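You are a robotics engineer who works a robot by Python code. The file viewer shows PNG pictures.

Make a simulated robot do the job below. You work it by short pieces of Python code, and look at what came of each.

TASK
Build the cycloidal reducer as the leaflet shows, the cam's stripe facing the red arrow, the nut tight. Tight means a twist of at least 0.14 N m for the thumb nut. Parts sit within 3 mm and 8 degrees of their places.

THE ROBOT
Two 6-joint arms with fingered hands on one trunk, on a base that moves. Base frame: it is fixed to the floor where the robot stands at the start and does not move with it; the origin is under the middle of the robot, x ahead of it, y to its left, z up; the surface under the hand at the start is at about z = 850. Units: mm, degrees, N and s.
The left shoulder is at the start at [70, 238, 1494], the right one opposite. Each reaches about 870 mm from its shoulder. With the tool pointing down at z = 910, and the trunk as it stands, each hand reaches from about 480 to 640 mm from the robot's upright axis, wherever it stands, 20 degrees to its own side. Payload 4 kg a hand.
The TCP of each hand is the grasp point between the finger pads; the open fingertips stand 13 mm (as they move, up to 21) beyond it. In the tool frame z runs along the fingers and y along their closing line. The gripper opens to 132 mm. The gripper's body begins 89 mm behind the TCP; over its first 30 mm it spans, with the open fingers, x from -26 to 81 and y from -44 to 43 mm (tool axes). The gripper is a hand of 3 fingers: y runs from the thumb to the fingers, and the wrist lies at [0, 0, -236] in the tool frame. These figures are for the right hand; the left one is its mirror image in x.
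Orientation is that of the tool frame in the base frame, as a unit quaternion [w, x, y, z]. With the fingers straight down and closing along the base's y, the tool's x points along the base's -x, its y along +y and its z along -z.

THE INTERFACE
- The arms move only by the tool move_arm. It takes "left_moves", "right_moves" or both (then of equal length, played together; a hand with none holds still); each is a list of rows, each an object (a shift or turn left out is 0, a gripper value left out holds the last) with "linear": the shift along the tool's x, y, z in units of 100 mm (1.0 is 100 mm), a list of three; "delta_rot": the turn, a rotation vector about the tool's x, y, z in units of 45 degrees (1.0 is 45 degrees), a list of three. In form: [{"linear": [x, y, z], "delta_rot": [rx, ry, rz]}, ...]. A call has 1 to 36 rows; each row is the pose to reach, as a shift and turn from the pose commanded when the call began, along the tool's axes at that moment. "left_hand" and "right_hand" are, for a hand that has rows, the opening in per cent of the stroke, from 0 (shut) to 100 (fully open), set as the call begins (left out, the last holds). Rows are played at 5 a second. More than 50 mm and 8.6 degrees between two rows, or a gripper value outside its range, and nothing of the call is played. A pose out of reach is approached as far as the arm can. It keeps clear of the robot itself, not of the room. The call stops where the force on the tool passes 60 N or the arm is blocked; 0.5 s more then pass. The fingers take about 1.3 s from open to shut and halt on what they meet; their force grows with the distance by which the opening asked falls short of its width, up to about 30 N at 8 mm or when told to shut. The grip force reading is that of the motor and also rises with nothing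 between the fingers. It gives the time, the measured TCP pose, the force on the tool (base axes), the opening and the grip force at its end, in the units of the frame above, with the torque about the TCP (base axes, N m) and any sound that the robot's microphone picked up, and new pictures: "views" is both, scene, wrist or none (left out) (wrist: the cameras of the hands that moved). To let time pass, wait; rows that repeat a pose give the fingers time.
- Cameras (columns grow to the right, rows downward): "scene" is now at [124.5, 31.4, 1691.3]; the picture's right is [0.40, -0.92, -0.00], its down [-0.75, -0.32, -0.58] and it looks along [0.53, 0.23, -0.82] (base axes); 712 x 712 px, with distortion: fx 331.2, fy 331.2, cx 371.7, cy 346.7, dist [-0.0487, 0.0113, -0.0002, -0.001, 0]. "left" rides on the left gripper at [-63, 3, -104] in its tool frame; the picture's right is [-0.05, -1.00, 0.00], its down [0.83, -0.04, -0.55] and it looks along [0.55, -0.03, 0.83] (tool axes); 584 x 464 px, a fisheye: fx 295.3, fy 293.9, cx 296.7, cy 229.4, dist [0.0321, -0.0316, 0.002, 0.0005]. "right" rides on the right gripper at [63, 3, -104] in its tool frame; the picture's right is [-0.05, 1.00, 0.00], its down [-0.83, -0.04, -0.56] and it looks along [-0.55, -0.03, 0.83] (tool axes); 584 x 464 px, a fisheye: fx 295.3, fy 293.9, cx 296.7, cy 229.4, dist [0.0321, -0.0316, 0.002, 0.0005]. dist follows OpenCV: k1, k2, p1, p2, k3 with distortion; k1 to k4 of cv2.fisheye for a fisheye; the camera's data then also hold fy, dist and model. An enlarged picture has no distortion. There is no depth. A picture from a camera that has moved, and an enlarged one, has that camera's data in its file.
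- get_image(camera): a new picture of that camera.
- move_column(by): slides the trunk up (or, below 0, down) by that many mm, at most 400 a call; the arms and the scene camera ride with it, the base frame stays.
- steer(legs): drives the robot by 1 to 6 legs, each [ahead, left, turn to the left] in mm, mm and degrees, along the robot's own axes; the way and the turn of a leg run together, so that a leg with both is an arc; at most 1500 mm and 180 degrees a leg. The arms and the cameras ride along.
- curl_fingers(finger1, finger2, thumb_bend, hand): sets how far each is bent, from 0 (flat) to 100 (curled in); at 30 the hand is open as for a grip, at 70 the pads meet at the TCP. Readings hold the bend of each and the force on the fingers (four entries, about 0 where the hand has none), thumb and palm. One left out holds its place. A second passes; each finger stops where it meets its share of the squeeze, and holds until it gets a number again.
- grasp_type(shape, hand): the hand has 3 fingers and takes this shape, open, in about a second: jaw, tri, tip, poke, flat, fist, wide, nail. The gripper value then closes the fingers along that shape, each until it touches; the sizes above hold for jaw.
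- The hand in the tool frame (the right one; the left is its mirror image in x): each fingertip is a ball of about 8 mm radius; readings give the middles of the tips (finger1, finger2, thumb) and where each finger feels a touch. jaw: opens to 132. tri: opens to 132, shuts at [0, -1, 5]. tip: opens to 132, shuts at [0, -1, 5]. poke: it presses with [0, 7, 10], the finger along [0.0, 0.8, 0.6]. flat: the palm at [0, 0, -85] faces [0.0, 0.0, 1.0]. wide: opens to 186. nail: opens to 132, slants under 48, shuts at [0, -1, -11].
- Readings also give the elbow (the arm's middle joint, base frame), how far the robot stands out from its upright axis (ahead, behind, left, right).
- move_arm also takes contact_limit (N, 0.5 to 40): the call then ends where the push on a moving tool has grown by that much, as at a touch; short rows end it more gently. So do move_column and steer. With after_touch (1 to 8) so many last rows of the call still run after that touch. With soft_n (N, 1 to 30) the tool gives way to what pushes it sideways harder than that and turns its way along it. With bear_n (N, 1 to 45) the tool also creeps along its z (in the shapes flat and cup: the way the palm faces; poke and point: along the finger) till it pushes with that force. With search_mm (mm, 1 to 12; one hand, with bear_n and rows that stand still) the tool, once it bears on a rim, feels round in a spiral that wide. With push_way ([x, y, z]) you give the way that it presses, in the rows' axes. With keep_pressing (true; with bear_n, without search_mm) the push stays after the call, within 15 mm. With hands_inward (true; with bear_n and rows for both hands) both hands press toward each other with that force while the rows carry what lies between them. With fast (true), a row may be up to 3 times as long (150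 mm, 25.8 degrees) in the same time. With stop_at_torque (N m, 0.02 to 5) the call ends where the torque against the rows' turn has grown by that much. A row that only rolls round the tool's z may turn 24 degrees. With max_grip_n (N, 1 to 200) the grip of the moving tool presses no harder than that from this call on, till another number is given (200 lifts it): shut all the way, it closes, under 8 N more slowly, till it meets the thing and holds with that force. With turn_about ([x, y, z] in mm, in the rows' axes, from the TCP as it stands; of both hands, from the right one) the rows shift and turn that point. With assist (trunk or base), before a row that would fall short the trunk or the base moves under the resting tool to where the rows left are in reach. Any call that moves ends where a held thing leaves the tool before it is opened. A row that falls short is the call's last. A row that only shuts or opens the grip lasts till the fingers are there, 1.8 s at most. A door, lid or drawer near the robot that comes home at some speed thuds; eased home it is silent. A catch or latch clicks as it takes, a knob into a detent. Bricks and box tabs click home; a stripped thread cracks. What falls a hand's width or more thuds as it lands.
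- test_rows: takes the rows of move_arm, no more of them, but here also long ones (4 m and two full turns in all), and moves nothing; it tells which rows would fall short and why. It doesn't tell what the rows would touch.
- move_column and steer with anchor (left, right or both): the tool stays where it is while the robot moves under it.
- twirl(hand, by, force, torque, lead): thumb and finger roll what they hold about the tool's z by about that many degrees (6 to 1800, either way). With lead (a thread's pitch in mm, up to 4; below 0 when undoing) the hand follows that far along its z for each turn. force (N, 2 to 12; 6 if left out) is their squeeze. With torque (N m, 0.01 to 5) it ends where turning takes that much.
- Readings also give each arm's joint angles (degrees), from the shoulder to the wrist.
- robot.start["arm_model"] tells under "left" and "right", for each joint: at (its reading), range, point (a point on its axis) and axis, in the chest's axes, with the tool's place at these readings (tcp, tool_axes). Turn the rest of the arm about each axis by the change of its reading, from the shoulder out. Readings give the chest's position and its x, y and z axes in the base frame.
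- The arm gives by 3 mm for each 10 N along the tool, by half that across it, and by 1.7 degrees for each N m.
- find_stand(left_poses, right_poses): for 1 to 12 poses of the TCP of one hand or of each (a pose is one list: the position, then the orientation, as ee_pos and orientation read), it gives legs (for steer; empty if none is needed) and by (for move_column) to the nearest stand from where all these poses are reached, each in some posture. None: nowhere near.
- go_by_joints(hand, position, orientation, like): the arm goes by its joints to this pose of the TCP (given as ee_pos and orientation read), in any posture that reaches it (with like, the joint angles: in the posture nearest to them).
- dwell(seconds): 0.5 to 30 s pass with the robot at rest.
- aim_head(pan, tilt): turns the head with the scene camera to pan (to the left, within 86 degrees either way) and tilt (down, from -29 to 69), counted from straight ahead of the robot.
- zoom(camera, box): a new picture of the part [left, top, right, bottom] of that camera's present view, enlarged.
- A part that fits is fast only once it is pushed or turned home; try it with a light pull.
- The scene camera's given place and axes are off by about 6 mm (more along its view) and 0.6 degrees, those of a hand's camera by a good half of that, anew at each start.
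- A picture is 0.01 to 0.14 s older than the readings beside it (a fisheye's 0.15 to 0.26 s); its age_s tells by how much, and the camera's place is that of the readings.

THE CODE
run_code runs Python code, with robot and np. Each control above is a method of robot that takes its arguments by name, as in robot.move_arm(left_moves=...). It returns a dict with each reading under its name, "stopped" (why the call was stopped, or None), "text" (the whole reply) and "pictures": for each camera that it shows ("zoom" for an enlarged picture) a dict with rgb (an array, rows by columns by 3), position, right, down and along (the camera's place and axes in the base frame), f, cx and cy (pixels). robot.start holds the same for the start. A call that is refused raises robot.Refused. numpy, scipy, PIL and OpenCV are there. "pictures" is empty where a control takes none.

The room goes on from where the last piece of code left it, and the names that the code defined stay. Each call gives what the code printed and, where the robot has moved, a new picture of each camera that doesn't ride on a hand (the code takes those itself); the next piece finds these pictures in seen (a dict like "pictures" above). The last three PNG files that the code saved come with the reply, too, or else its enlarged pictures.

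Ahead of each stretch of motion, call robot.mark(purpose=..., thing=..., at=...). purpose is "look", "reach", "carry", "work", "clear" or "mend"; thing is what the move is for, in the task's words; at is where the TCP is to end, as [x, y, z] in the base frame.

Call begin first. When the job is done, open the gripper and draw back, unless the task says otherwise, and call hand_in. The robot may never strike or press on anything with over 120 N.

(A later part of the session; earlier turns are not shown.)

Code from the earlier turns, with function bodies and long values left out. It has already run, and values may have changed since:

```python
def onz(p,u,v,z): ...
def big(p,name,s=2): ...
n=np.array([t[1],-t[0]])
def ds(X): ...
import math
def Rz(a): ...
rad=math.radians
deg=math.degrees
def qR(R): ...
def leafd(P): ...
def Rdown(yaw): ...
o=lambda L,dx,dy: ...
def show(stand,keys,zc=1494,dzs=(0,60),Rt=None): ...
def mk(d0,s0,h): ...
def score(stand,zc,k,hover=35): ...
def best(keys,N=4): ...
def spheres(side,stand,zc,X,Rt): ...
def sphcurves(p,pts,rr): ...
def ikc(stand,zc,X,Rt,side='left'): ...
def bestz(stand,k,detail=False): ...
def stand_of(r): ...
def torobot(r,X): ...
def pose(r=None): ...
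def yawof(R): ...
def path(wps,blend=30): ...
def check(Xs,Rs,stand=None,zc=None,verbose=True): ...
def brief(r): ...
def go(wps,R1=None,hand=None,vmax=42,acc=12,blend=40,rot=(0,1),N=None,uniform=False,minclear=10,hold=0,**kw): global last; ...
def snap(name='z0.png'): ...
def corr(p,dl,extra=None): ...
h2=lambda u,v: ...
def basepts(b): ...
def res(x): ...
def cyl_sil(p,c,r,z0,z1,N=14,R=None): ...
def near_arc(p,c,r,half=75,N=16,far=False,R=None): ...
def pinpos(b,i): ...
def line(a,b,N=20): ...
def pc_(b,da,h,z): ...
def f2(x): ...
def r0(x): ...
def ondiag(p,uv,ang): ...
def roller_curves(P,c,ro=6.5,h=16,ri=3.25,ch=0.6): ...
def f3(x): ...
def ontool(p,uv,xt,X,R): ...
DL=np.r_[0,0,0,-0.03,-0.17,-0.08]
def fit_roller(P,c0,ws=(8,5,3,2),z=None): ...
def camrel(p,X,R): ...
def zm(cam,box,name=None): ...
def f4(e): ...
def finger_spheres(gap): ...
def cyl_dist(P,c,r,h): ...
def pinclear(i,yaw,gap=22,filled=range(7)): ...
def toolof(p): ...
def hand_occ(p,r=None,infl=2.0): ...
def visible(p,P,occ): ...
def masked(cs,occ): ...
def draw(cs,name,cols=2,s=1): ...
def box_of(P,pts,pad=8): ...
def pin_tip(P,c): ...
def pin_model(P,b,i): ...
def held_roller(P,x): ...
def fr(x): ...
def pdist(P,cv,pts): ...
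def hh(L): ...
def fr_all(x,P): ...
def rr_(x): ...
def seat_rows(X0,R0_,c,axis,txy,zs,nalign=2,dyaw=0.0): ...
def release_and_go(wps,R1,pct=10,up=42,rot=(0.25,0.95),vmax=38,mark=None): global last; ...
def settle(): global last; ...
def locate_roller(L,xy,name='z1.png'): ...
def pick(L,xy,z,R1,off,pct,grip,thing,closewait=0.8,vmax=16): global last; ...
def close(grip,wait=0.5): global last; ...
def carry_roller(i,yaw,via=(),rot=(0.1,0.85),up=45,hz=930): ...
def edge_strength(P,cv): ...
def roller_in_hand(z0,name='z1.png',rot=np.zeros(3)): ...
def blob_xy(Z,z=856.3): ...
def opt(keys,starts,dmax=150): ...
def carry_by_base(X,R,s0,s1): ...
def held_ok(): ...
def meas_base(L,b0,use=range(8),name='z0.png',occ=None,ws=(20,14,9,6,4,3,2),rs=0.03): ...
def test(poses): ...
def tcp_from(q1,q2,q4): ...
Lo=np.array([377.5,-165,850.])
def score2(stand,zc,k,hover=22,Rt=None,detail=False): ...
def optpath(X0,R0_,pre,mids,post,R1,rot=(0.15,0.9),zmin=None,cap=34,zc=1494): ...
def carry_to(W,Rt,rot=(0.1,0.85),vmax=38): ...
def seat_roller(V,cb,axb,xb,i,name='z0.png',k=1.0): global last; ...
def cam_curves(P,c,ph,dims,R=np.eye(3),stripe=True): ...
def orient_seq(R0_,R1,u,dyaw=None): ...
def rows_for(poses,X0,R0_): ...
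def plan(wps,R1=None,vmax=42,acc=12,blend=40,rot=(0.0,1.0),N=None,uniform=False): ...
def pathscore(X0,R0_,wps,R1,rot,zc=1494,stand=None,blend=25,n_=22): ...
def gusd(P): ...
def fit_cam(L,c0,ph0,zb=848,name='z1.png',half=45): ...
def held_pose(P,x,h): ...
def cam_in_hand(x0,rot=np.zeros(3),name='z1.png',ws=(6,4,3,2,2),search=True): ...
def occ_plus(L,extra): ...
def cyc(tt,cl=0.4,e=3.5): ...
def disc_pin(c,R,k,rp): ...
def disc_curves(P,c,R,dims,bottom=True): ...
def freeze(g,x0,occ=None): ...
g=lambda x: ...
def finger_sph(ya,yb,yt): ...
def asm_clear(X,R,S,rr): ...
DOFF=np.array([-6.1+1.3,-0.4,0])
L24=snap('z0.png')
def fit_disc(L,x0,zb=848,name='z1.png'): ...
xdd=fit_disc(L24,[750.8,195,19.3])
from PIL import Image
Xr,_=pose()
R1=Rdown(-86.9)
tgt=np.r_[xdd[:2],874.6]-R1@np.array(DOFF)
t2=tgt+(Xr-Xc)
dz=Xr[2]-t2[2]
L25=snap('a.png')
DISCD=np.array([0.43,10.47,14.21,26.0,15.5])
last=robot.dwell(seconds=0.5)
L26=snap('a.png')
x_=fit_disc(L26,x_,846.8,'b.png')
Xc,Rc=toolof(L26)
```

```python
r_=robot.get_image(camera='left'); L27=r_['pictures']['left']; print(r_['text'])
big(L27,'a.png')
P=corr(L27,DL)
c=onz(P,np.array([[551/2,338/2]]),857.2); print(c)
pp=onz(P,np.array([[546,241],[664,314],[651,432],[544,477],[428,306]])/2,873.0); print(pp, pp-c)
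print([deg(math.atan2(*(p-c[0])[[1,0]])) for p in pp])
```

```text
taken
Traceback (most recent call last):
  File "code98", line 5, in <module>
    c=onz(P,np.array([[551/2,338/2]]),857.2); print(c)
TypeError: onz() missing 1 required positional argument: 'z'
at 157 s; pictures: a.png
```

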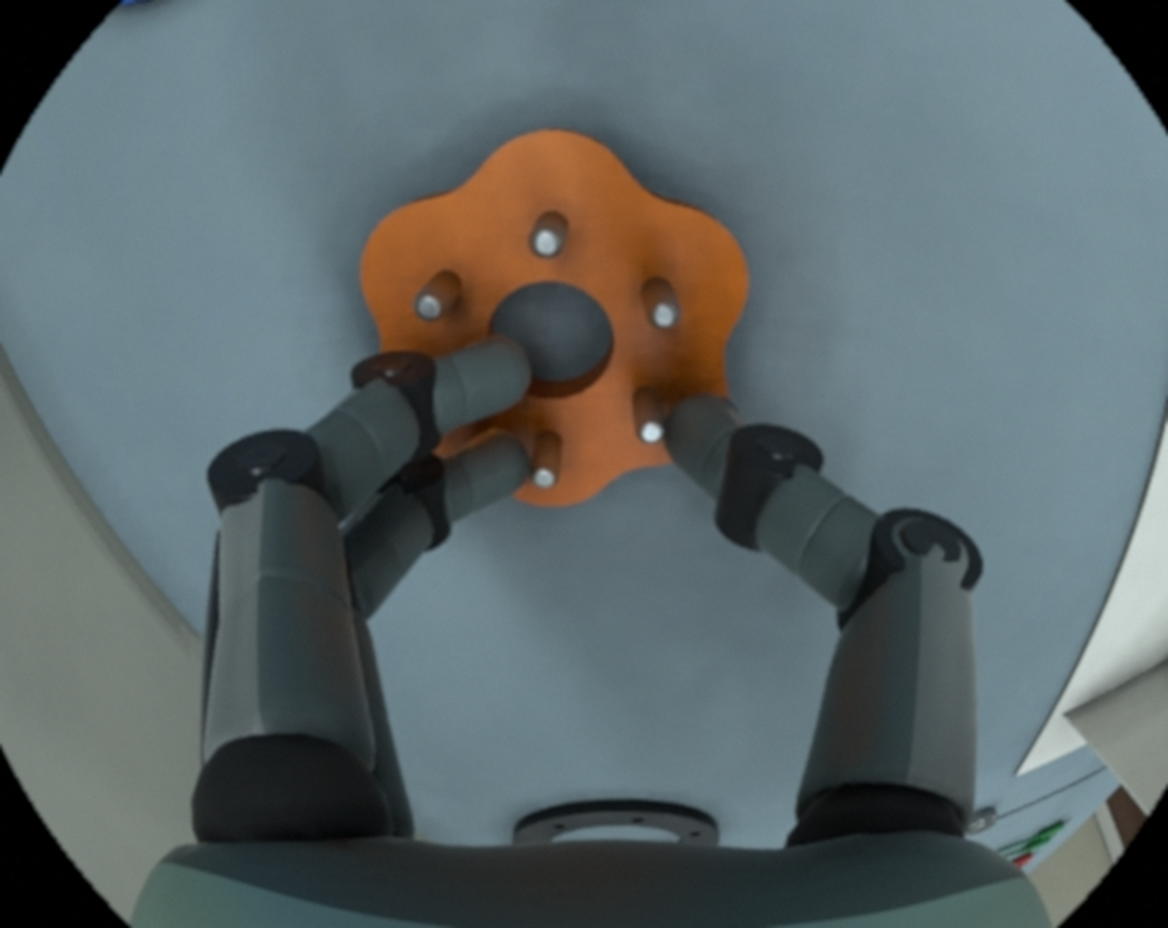

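```python
P=corr(L27,DL)
c=onz(P,551/2,338/2,857.2); print(c)
pp=np.array([onz(P,u/2,v/2,872.6) for u,v in [[546,241],[664,314],[651,432],[544,477],[428,306]]]); print(pp, pp-c)
an=[deg(math.atan2(*(p-c)[[1,0]])) for p in pp]; print(an,[(a-30)%60 for a in an])
v0=np.median([(a-30)%60 for a in an])
xdd=fit_disc(L27,[c[0],c[1],v0],846.8,'b.png')
Xc,Rc=toolof(L27); print(Xc)
for k in range(6):
    p=disc_pin(np.r_[xdd[:2],870],Rz(rad(xdd[2])),k,26); print(k,Rc.T@(p-Xc))
```

```text
[761.55 189.12 857.2 ]
[[763.29 163.93 872.6 ]
 [740.15 175.66 872.6 ]
 [738.69 201.78 872.6 ]
 [760.29 215.74 872.6 ]
 [785.03 178.15 872.6 ]] [[  1.74 -25.18  15.4 ]
 [-21.39 -13.46  15.4 ]
 [-22.86  12.67  15.4 ]
 [ -1.25  26.62  15.4 ]
 [ 23.49 -10.96  15.4 ]]
[-86.03912254922079, -147.83159832456158, 151.0090997948863, 92.69259158284602, -25.022165826472133] [3.9608774507792077, 2.1684016754384174, 1.0090997948863105, 2.6925915828460205, 4.977834173527867]
disc [761.72 190.3    3.28 846.8 ] (0.31, 323)
[750.   202.44 874.57]
0 [ 0.4  33.52  4.59]
1 [13.28 10.93  4.52]
2 [  0.17 -11.52   4.56]
3 [-25.83 -11.39   4.65]
4 [-38.72  11.19   4.72]
5 [-25.6   33.65   4.68]
at 157 s; pictures: b.png
```

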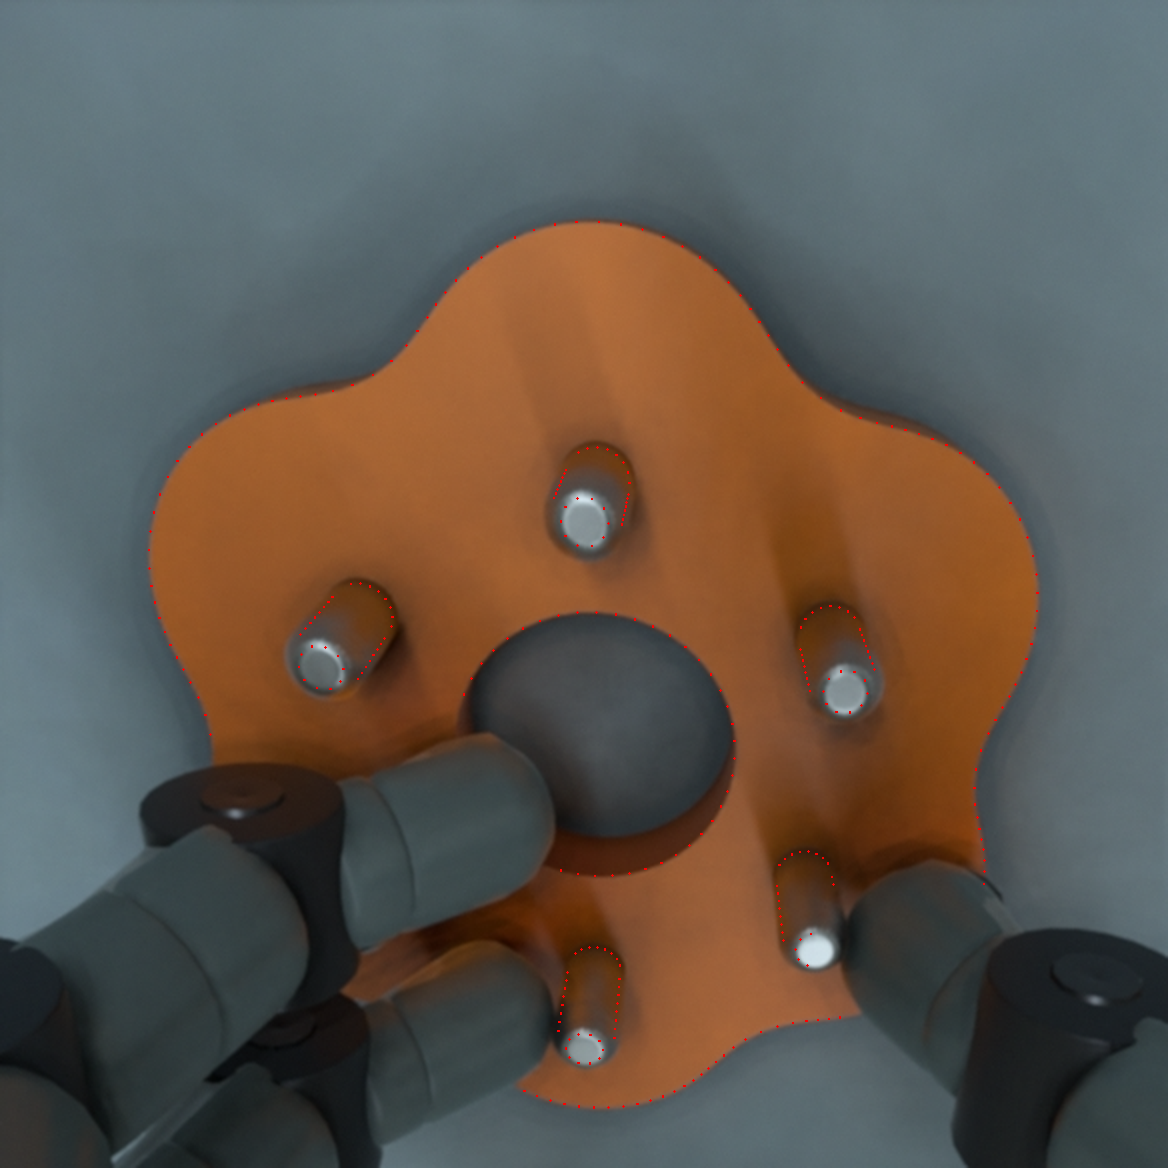

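```python
last=robot.dwell(seconds=0.5); brief(last); print(last['left_bend'])
L28=snap(None)
x_=fit_disc(L28,xdd,846.8,'b.png')
```

```text
t 157.7 pos [749.4 199.9 875. ] yaw -86.9 tilt [ 0.08 -0.08] F [1.3, -0.1, -0.4] T [0.04, -0.01, -0.01] gap 25.7 grip 7.3 ff [0.1, 0.5, 0.0, 0.1, 0.2, 0.1] tips [[-11.8, 16.9, 3.3], [12.8, 20.2, 4.6], [0.7, -17.9, 3.5]] zc 1492.6  
   | left_mean force: [-0.33, 0.07, 0.77]
   | left_touch: [-, [10.7, 17.8, 2.8], -]
   | right_mean force: [-0.43, 0.22, 0.28]
[65.0, 63.0, 63.0]
disc [763.38 189.46   5.93 846.86] (0.33, 305)
at 158 s; pictures: scene, b.png
```

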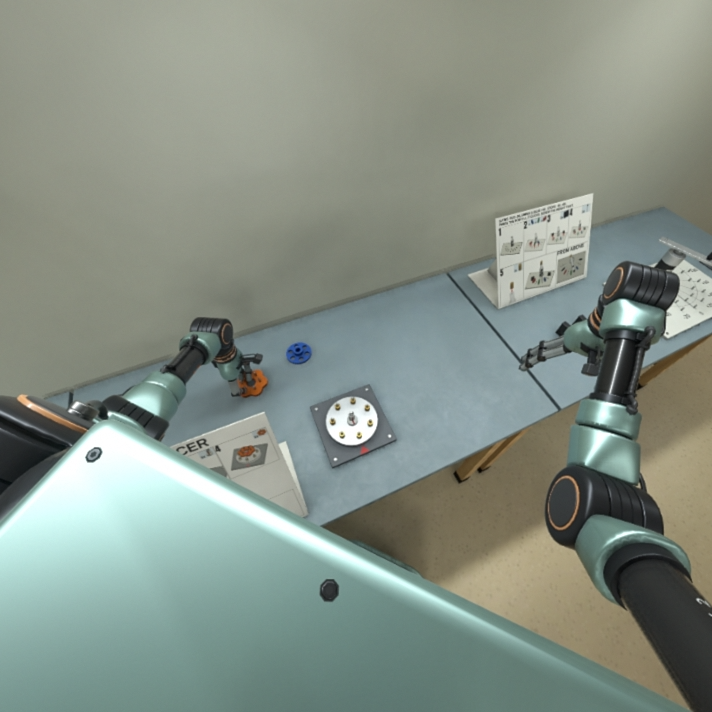

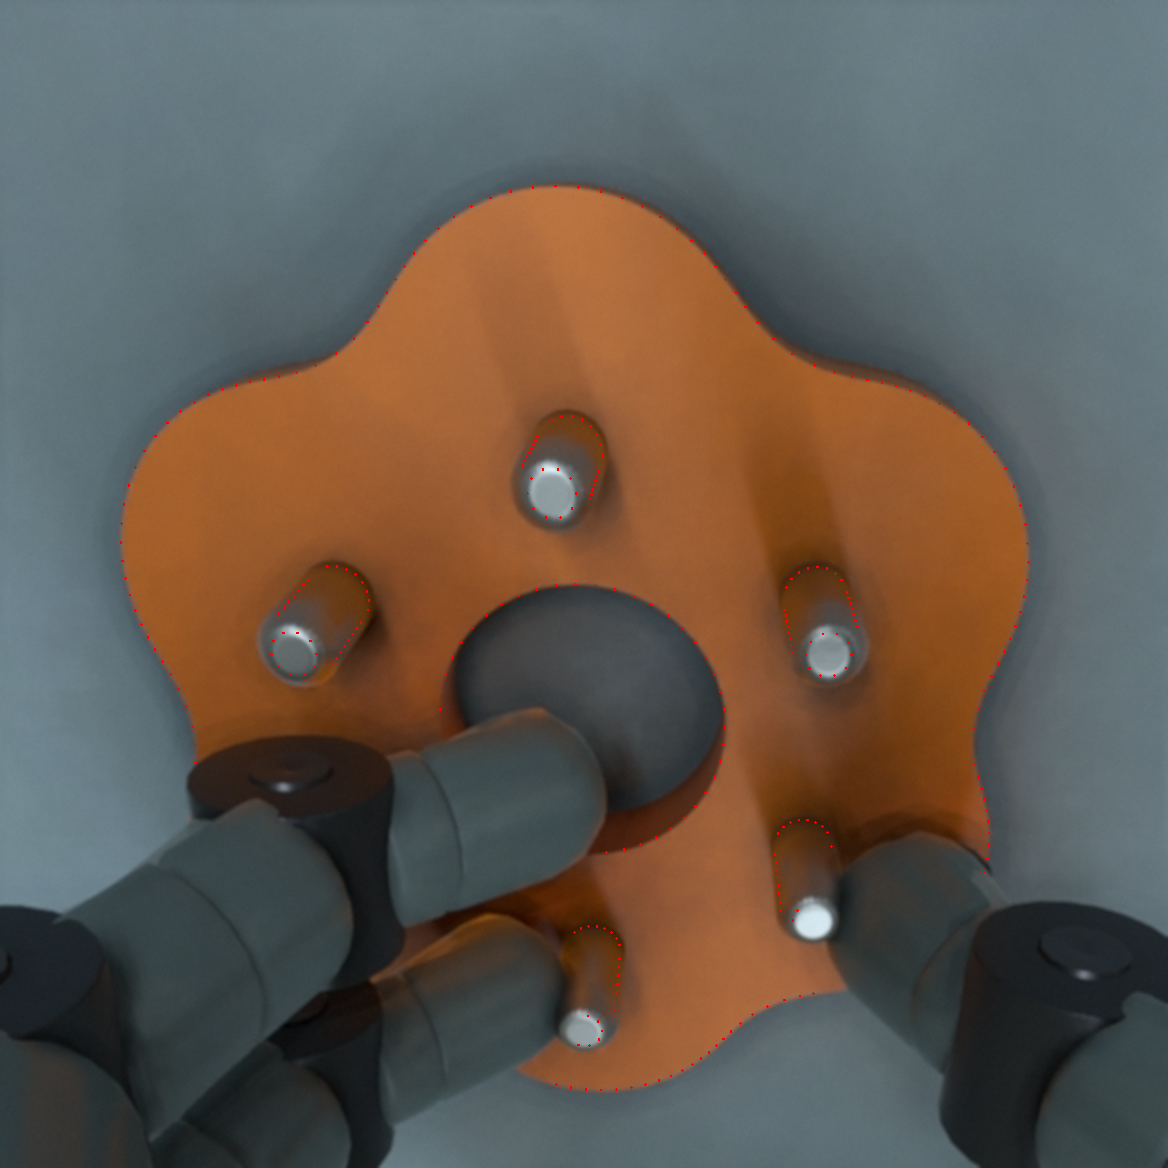

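```python
L29=snap(None); print(L29.get('age_s'))
Z=zm('left',[215,160,375,260]); 
Image.fromarray(Z['rgb']).save('a.png')
X,R=toolof(L29); P=corr(Z,DL)
cs=[]
for t in last['left_fingertips']:
    c=X+R@(np.array(t)+[1.3,-2.3,0]); v=c-P['position']; v/=np.linalg.norm(v); a=np.cross(v,[0,0,1]); a/=np.linalg.norm(a); b=np.cross(v,a)
    tt=np.linspace(0,2*np.pi,60); cs.append((P,c+8*(np.outer(np.cos(tt),a)+np.outer(np.sin(tt),b))))
cs+=disc_curves(P,[x_[0],x_[1],x_[3]],Rz(rad(x_[2])),DISCD)
draw(cs,'b.png',1,2)
print(Z['rgb'].shape)
```

```text
0.213
(584, 584, 3)
at 158 s; pictures: a.png, b.png
```

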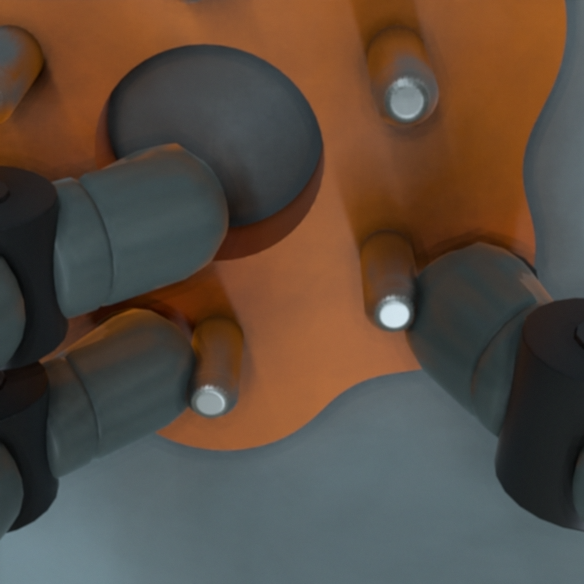

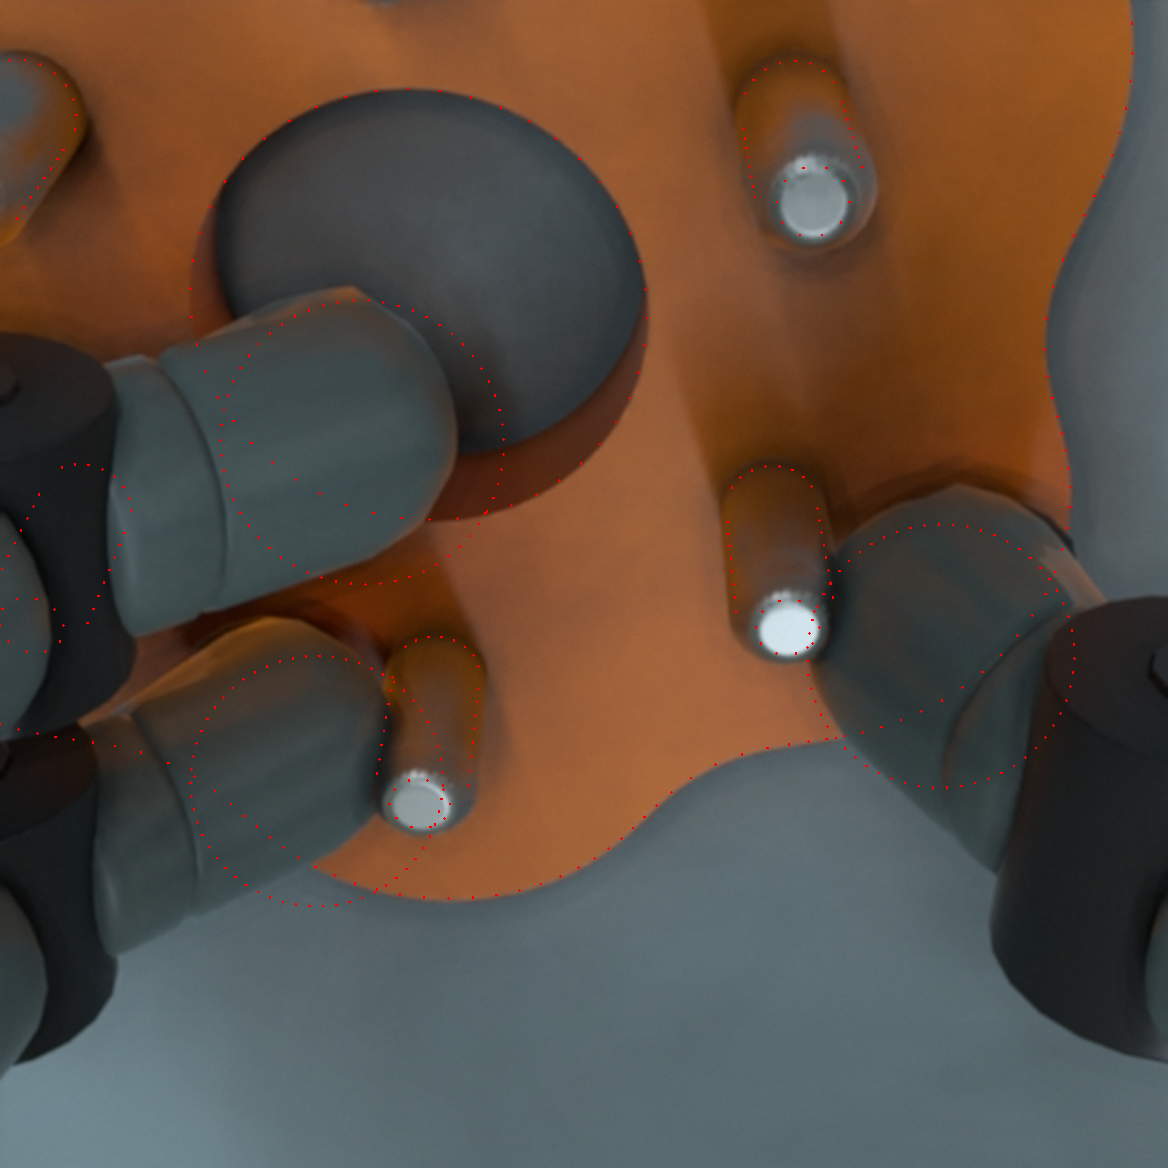

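```python
X,R=pose()
robot.mark(purpose='mend',thing='orange cycloidal disc',at=[float(X[0]),float(X[1]),float(X[2]+2)])
last=robot.move_arm(left_moves=[{'linear':[0,0,-0.02],'delta_rot':[0,0,0]}],left_hand=68); brief(last)
settle(); brief(last)
L30=snap('a.png')
```

```text
t 158.4 pos [750.8 199.8 875.8] yaw -86.9 tilt [0. 0.] F [0.1, 0.0, 0.7] T [-0.02, 0.01, 0.03] gap 82.7 grip 0.2 ff [0.0, 0.1, 0.1, 0.0, 0.1, 0.0] tips [[-12.3, 49.3, 5.3], [11.8, 48.6, 5.9], [-0.3, -49.9, 5.2]] zc 1492.6  
   | left joints allow a turn about the tool's z of: [180.0, -160.0]
t 159.0 pos [751.  199.6 875.8] yaw -86.9 tilt [0. 0.] F [0.2, -0.1, -0.1] T [0.01, -0.04, -0.03] gap 86.6 grip 0.0 ff [0.0, 0.0, 0.0, 0.0, 0.0, 0.0] tips [[-12.5, 52.9, 5.8], [12.3, 51.8, 5.7], [0.6, -53.6, 4.2]] zc 1492.6  
   | left_mean force: [-0.56, 0.01, 0.1]
   | right_mean force: [0.2, 0.38, 0.13]
at 159 s; pictures: scene, a.png
```

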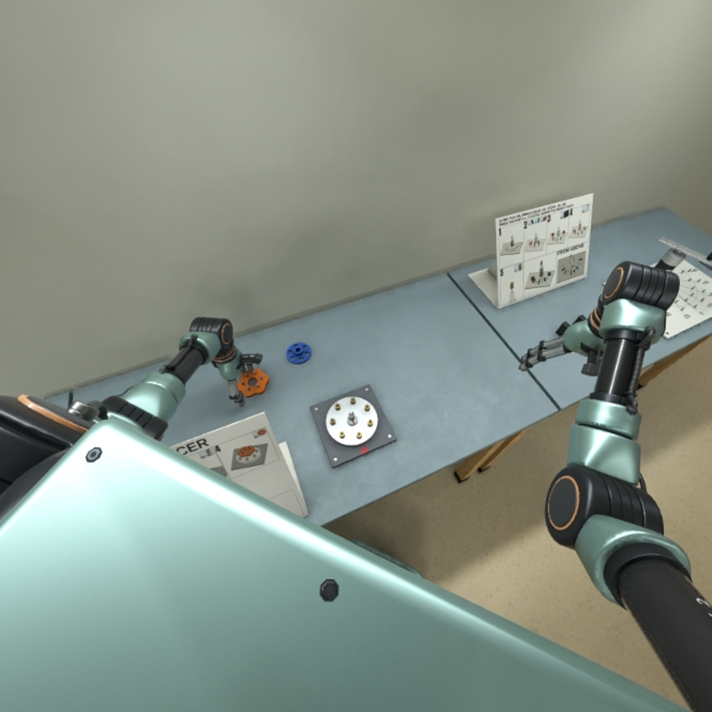

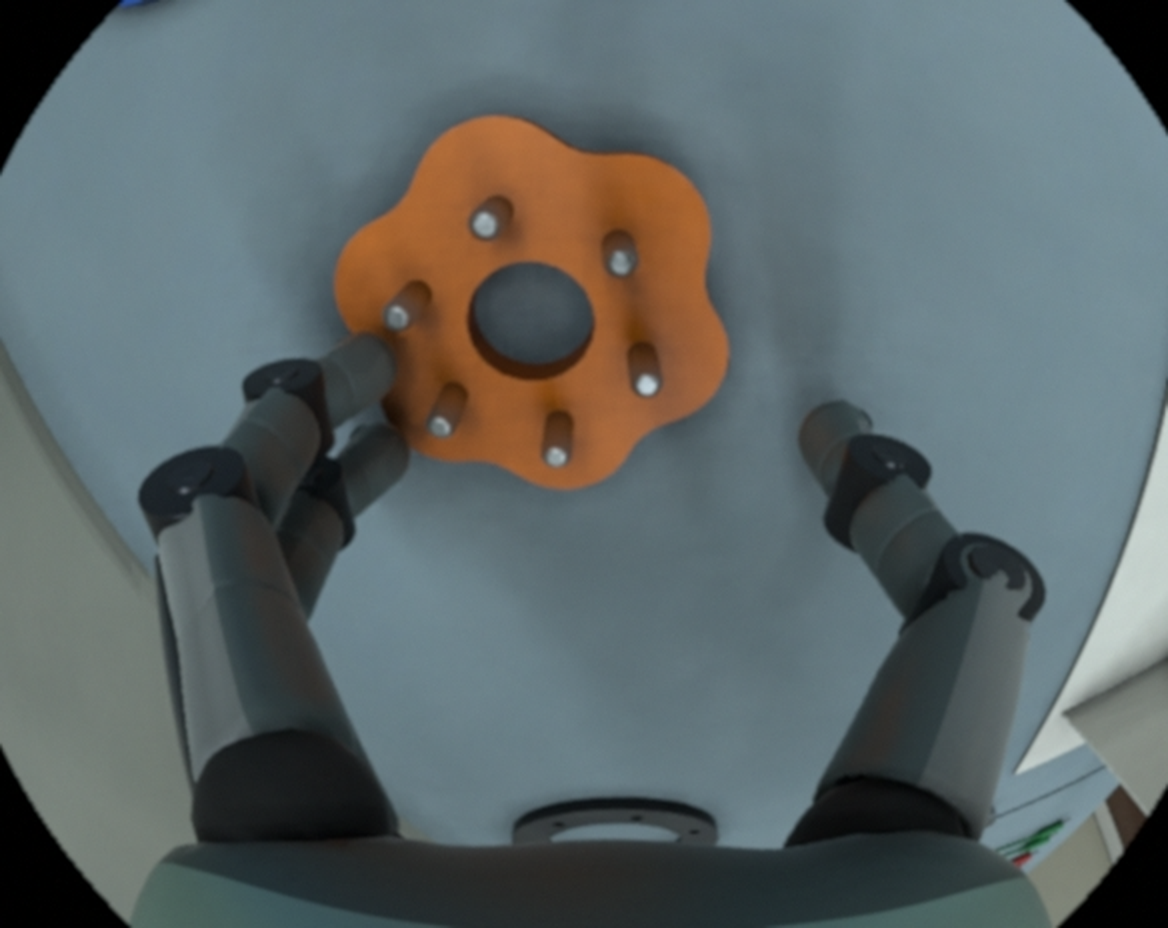

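```python
def disc_guess(L,cuv,puv,zt=857.2):
    P=corr(L,DL); c=onz(P,cuv[0]/2,cuv[1]/2,zt); pp=np.array([onz(P,u/2,v/2,zt+15.4) for u,v in puv])
    an=np.array([math.atan2(*(p-c)[[1,0]]) for p in pp]); v0=(deg(np.angle(np.exp(6j*an).mean()))/6-30)%60
    return [c[0],c[1],v0]
g_=disc_guess(L30,(531,320),[(484,223),(620,259),(646,384),(556,455),(440,424),(397,317)]); print(g_)
xdd=fit_disc(L30,g_,846.8,'b.png')
def pins_tool(L,x):
    Xc,Rc=toolof(L); 
    return np.array([Rc.T@(disc_pin(np.r_[x[:2],870],Rz(rad(x[2])),k,26)-Xc) for k in range(6)])
print(toolof(L30)[0]); print(pins_tool(L30,xdd))
Z=zm('left',[110,130,470,300]); X,R=toolof(L30); P=corr(Z,DL); cs=[]
for t in [[-12,52.4,5.5],[12,52.4,5.5],[0,-53.3,4.5]]:
    c=X+R@(np.array(t)+[1.3,0,0]); v=c-P['position']; v/=np.linalg.norm(v); a=np.cross(v,[0,0,1]); a/=np.linalg.norm(a); b=np.cross(v,a)
    tt=np.linspace(0,2*np.pi,60); cs.append((P,c+8*(np.outer(np.cos(tt),a)+np.outer(np.sin(tt),b))))
draw(cs,'c.png',1,2)
```

```text
[np.float64(766.3570546440143), np.float64(183.3478434612873), 18.835287360015748]
disc [766.47 184.24  18.72 846.89] (0.31, 414)
[750.06 199.97 876.08]
[[  2.1   33.71   6.1 ]
 [  8.5    8.51   6.05]
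 [-10.13  -9.63   6.1 ]
 [-35.16  -2.57   6.2 ]
 [-41.55  22.64   6.24]
 [-22.92  40.77   6.19]]
at 159 s; pictures: b.png, c.png
```

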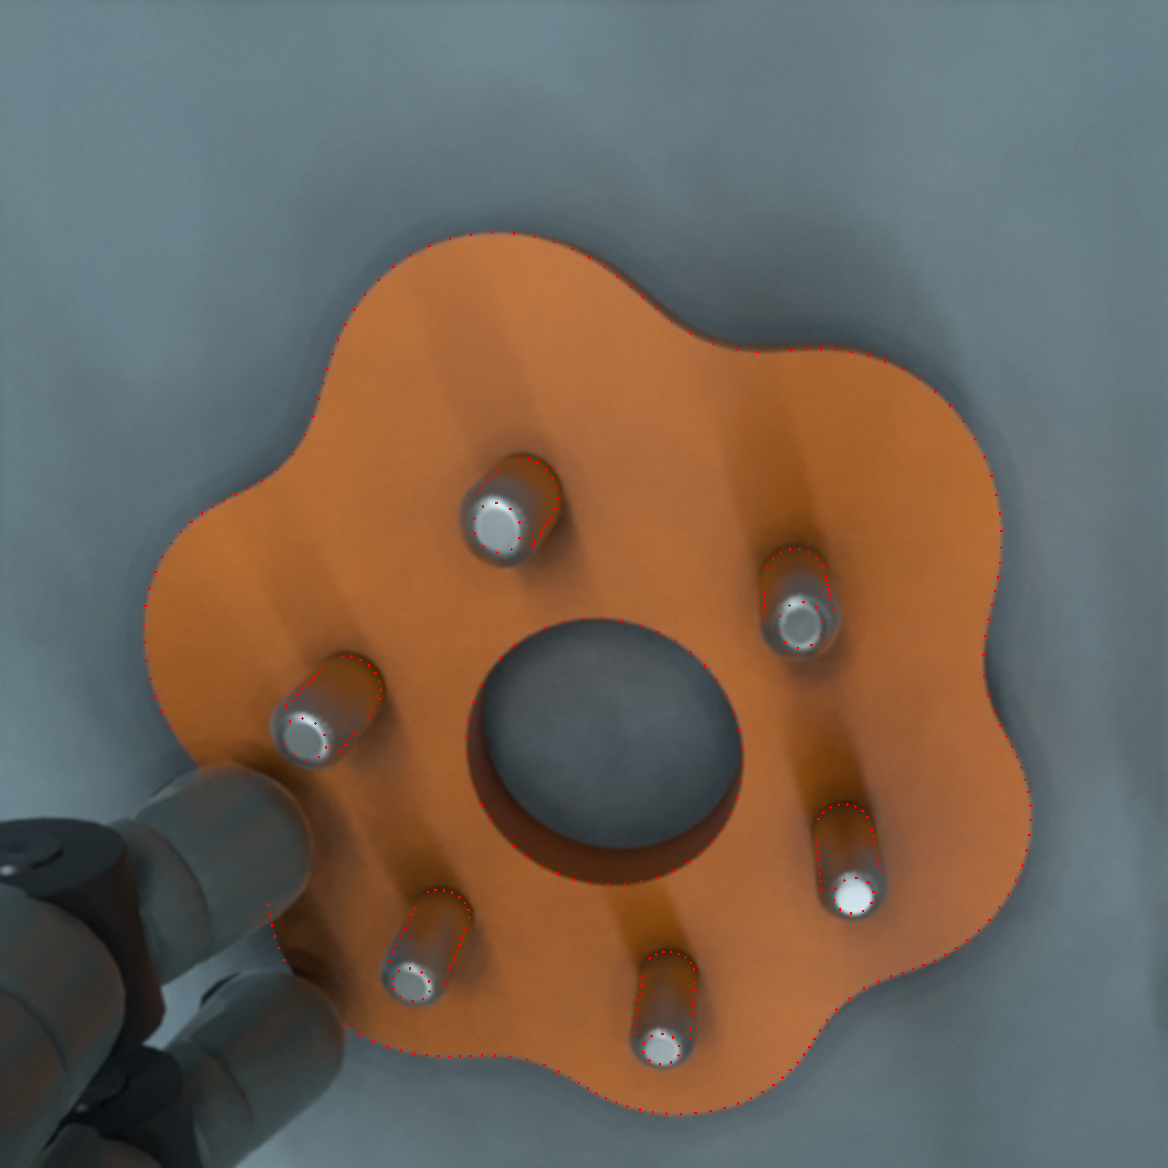

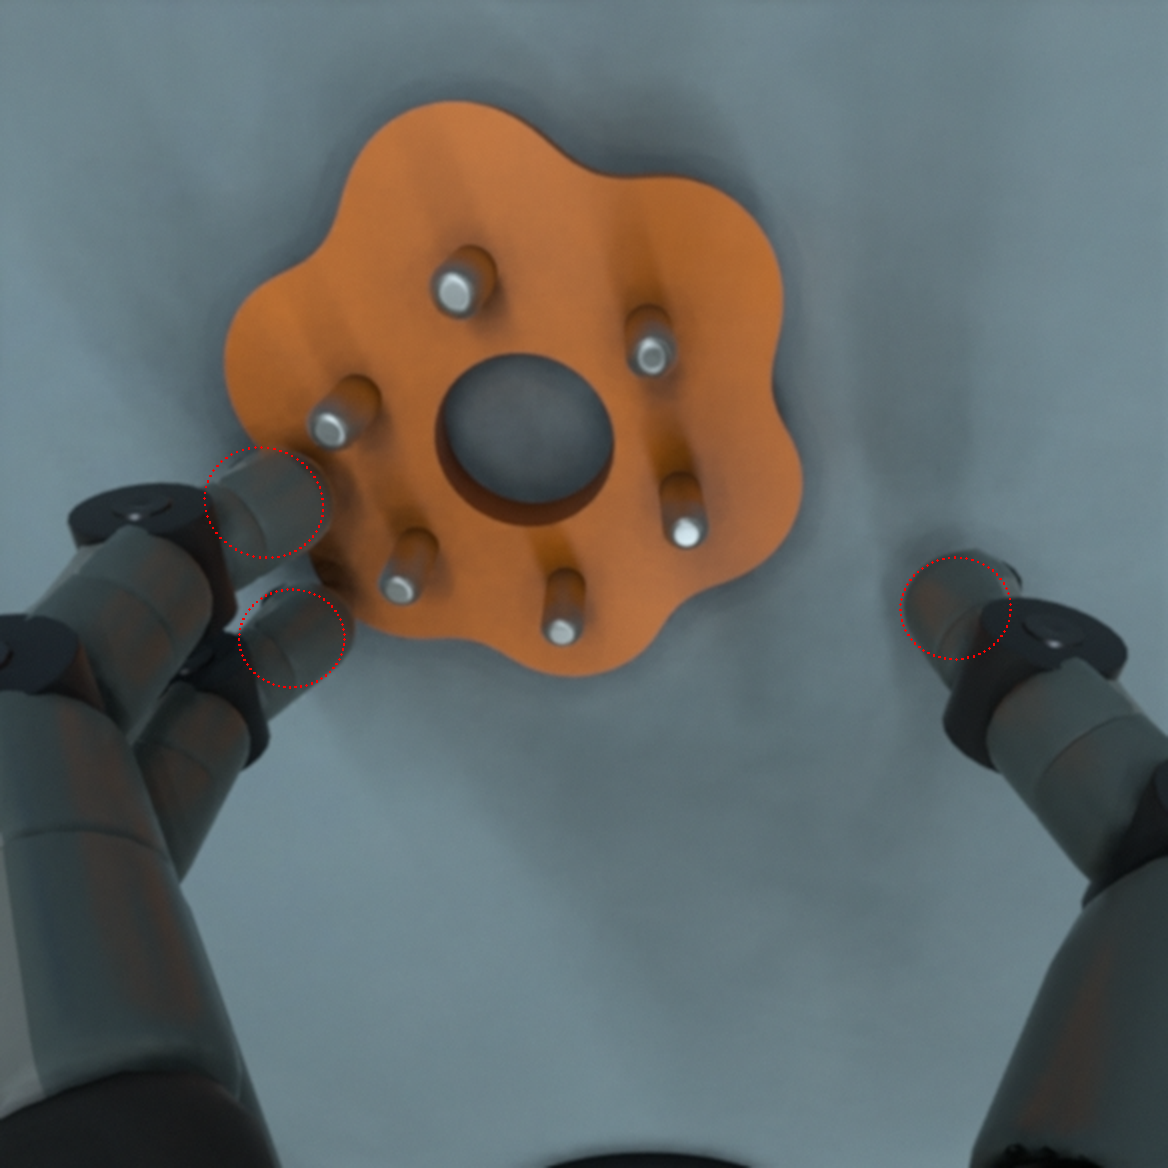

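```python
print(last['left_bend'])
Xc,Rc=toolof(L30); Xr,Rr=pose()
yaw=xdd[2]-106.1; R1=Rdown(yaw); DOFF=[-4.95,-0.7,0]
tgt=np.r_[xdd[:2],875.3]-R1@np.array(DOFF); t2=tgt+(Xr-Xc); print(yaw,yawof(Rc),yawof(Rr),tgt,t2)
robot.mark(purpose='mend',thing='orange cycloidal disc',at=[float(v) for v in tgt])
go([t2],R1,vmax=10,acc=5,blend=5,rot=(0,1),minclear=8)
b1=lambda y:70-(y-8)/1.655
bt=lambda y:70-(y-9)/1.648
last=robot.curl_fingers(finger1=float(b1(38.0)),finger2=float(b1(30.8)),thumb_bend=float(bt(38.0)),hand='left'); brief(last); print(last['left_bend'])
L31=snap('a.png')
x_=fit_disc(L31,xdd,846.8,'b.png'); print(toolof(L31)[0]); print(pins_tool(L31,x_))
```

```text
[43.0, 43.0, 45.0]
-87.381494203082 -87.05054061031777 -86.92119419913082 [766.94 189.22 875.3 ] [767.88 188.85 875.02]
Traceback (most recent call last):
  File "code23", line 53, in go
    rows,Xs,Rs=plan(wps,R1,vmax,acc,blend,rot,N,uniform); cl,mm=check(Xs,Rs)
                                                                ~~~~~^^^^^^^
  File "code23", line 37, in check
    r=ikc(stand,zc,X,R)
  File "code17", line 7, in ikc
    q,pts,_=r; dd=leafd(pts)-RR
                  ~~~~~^^^^^
  File "code10", line 8, in leafd
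    P=np.atleast_2d(P); Q=np.stack([P[:,:2]@n,P[:,:2]@t,P[:,2]],1)-Lo
                                              ~~~~~~~^~
ValueError: matmul: Input operand 1 has a mismatch in its core dimension 0, with gufunc signature (n?,k),(k,m?)->(n?,m?) (size 3 is different from 2)
at 159 s; pictures: none, as the robot has not moved
```

```python
import types, builtins
used={}
def names(co):
    import dis
    s={i.argval for i in dis.get_instructions(co) if i.opname=='LOAD_GLOBAL'}
    for k_ in co.co_consts:
        if isinstance(k_,types.CodeType): s|=names(k_)
    return s
for nm,fn in list(globals().items()):
    if isinstance(fn,types.FunctionType) and fn.__globals__ is globals():
        for g_n in names(fn.__code__):
            if g_n in globals() and not callable(globals()[g_n]) and not isinstance(globals()[g_n],types.ModuleType): used.setdefault(g_n,[]).append(nm)
for k_,v_ in used.items():
    if len(k_)<=2: print(k_,v_, str(globals()[k_])[:60].replace('\n',' '))
print([k_ for k_ in used if len(k_)>2])
print(n, Lo)
```

```text
n ['ds', 'fromds', 'leafd'] [0.92 0.38]
t ['ds', 'fromds', 'leafd'] [0, -53.3, 4.5]
AM ['fk'] {'left': {'at': [17.83, 25.52, 0.0, 94.82, 26.29, -112.06, 9
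LE ['ik'] 321.97653641220506
F0 ['ik', 'tcp_from'] [ -29.     0.  -315.6]
LF ['ik'] 316.9295820840964
E0 ['ik', 'tcp_from'] [  30.8    0.  -320.5]
T0 ['ik'] [[ 0.  1.  0.]  [ 1.  0.  0.]  [ 0.  0. -1.]]
Lo ['leafd'] [ 379. -165.  850.]
Lu ['leafd'] [0.5  0.   0.87]
G ['best'] {(20, -540, -70): {'base': (-100, 1494), 'r1': (-100, 1494),
ZC ['feas'] [1494, 1469, 1444, 1419, 1394, 1369, 1344, 1319, 1294, 1269,
TA ['mk'] 0.3904314108794879
RR ['ikc'] [47 47 47 47 47 47 47 47 39 39 29 29 37 41 43 43 43 52 52 52
BW ['score2', 'carry_roller', 'asm_clear'] [ 636.65 -104.75  877.8  -157.35]
DY ['plan', 'pathscore'] [None]
V2 ['f2'] {'position': array([ 817.1,  -10.3, 1018. ]), 'right': array
B2 ['ondiag', 'f4', 'pinclear', 'pin_model'] [ 636.72 -106.87  877.79 -157.35]
ZT ['f3', 'fit_roller', 'f4', 'locate_roller'] 848.0
E2 ['f3'] [ 0.    0.    0.   -0.03 -0.17 -0.08]
DL ['f4', 'meas_base', 'locate_roller', 'roller_in_hand', 'blob_xy', 'fit_cam', 'cam_in_hand', 'fit_disc', 'disc_guess'] [ 0.    0.    0.   -0.03 -0.17 -0.08]
V3 ['f4'] {'position': array([829.7, -10. , 968.9]), 'right': array([ 
MT ['toolof', 'pathscore'] [ -63.1    3.7 -103.7]
MR ['toolof'] [[-0.05  0.83  0.55]  [-1.   -0.04 -0.03]  [-0.   -0.55  0.8
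PS ['pin_model', 'pin_tip'] [26.2, 1.45]
P5 ['fr', 'rr_'] {'position': array([ 684.2, -172.8, 1034.2]), 'right': array
pk ['rr_'] {'flat': array([[284.75, 248.25],        [349.75, 269.75],  
Cc ['tcp_from'] [[ 0.94  0.35  0.  ]  [-0.35  0.94  0.  ]  [ 0.    0.    1. 
Pd ['g'] {'position': array([869.8, 328.4, 997.2]), 'right': array([-
['robot', 'e_off', 'RNG', 'Llen', 'lin', 'parts', 'TILT', 'last', 'obs', 'V2r3', 'V2d', 'V2c', 'loc', 'V3r', 'V3b', 'filled', 'cpw', 'CAMD', 'DISCD']
[0.92 0.38] [ 379. -165.  850.]
at 159 s; pictures: none, as the robot has not moved
```

```python
t=np.array([-n[1],n[0]]); print(ds(np.array([636.65,-104.75,0])), leafd(np.array([751,200,875.])))
Xc,Rc=toolof(L30); Xr,Rr=pose()
yaw=xdd[2]-106.1+(yawof(Rr)-yawof(Rc))*0.5; R1=Rdown(yaw); DOFF=[-4.95,-0.7,0]
tgt=np.r_[xdd[:2],884.0]-R1@np.array(DOFF); t2=tgt+(Xr-Xc); print(yaw,tgt,t2)
robot.mark(purpose='mend',thing='orange cycloidal disc',at=[float(v) for v in tgt])
go([t2],R1,vmax=10,acc=5,blend=5,rot=(0,1),minclear=8)
b1=lambda y:70-(y-8)/1.655
bt=lambda y:70-(y-9)/1.648
cur=[b1(39.5),b1(32.3),bt(39.5)]; print(cur)
last=robot.curl_fingers(finger1=float(cur[0]),finger2=float(cur[1]),thumb_bend=float(cur[2]),hand='left'); brief(last); print(last['left_bend'])
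L31=snap('a.png')
x_=fit_disc(L31,xdd,846.8,'b.png'); print(toolof(L31)[0]); print(pins_tool(L31,x_))
```

```text
[ 548.87 -339.17    0.  ] [326.49]
-87.31682099748852 [766.94 189.22 884.  ] [767.87 188.85 883.72]
  rows 4 clear 46 (15, array([754., 198., 877.])) joint margin 42.8 q end [ 12.  34.   0.  54.  35. -72.   8.] min elbow 54 max dq 1.5
t 160.3 pos [767.  189.5 884.7] yaw -86.9 tilt [0. 0.] F [0.7, 0.7, -0.1] T [0.0, 0.01, 0.0] gap 86.6 grip 0.0 ff [0.1, 0.1, 0.0, 0.0, 0.0, 0.0] tips [[-12.5, 52.9, 5.8], [12.3, 51.8, 5.7], [0.6, -53.6, 4.2]] zc 1492.6  
   | left joints allow a turn about the tool's z of: [180.0, -160.0]
[50.96676737160121, 55.31722054380665, 51.49271844660194]
t 161.6 pos [766.7 189.8 885.1] yaw -86.9 tilt [0. 0.] F [0.3, 0.0, 0.3] T [-0.03, 0.0, -0.01] gap 65.8 grip 0.0 ff [0.1, 0.0, 0.0, 0.0, 0.1, 0.0] tips [[-11.8, 40.4, 4.9], [11.8, 33.7, 4.6], [0.1, -39.9, 3.8]] zc 1492.6  
   | left_mean force: [-0.06, 0.03, 0.14]
   | right_mean force: [-0.03, 0.09, -0.18]
[51.0, 54.0, 51.0]
disc [766.22 185.13  18.78 847.52] (0.35, 402)
[766.96 190.07 885.18]
[[ 13.8   17.12  15.15]
 [ 20.18  -8.09  15.1 ]
 [  1.54 -26.22  15.15]
 [-23.48 -19.14  15.24]
 [-29.86   6.06  15.29]
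 [-11.22  24.19  15.25]]
at 162 s; pictures: scene, a.png, b.png
```

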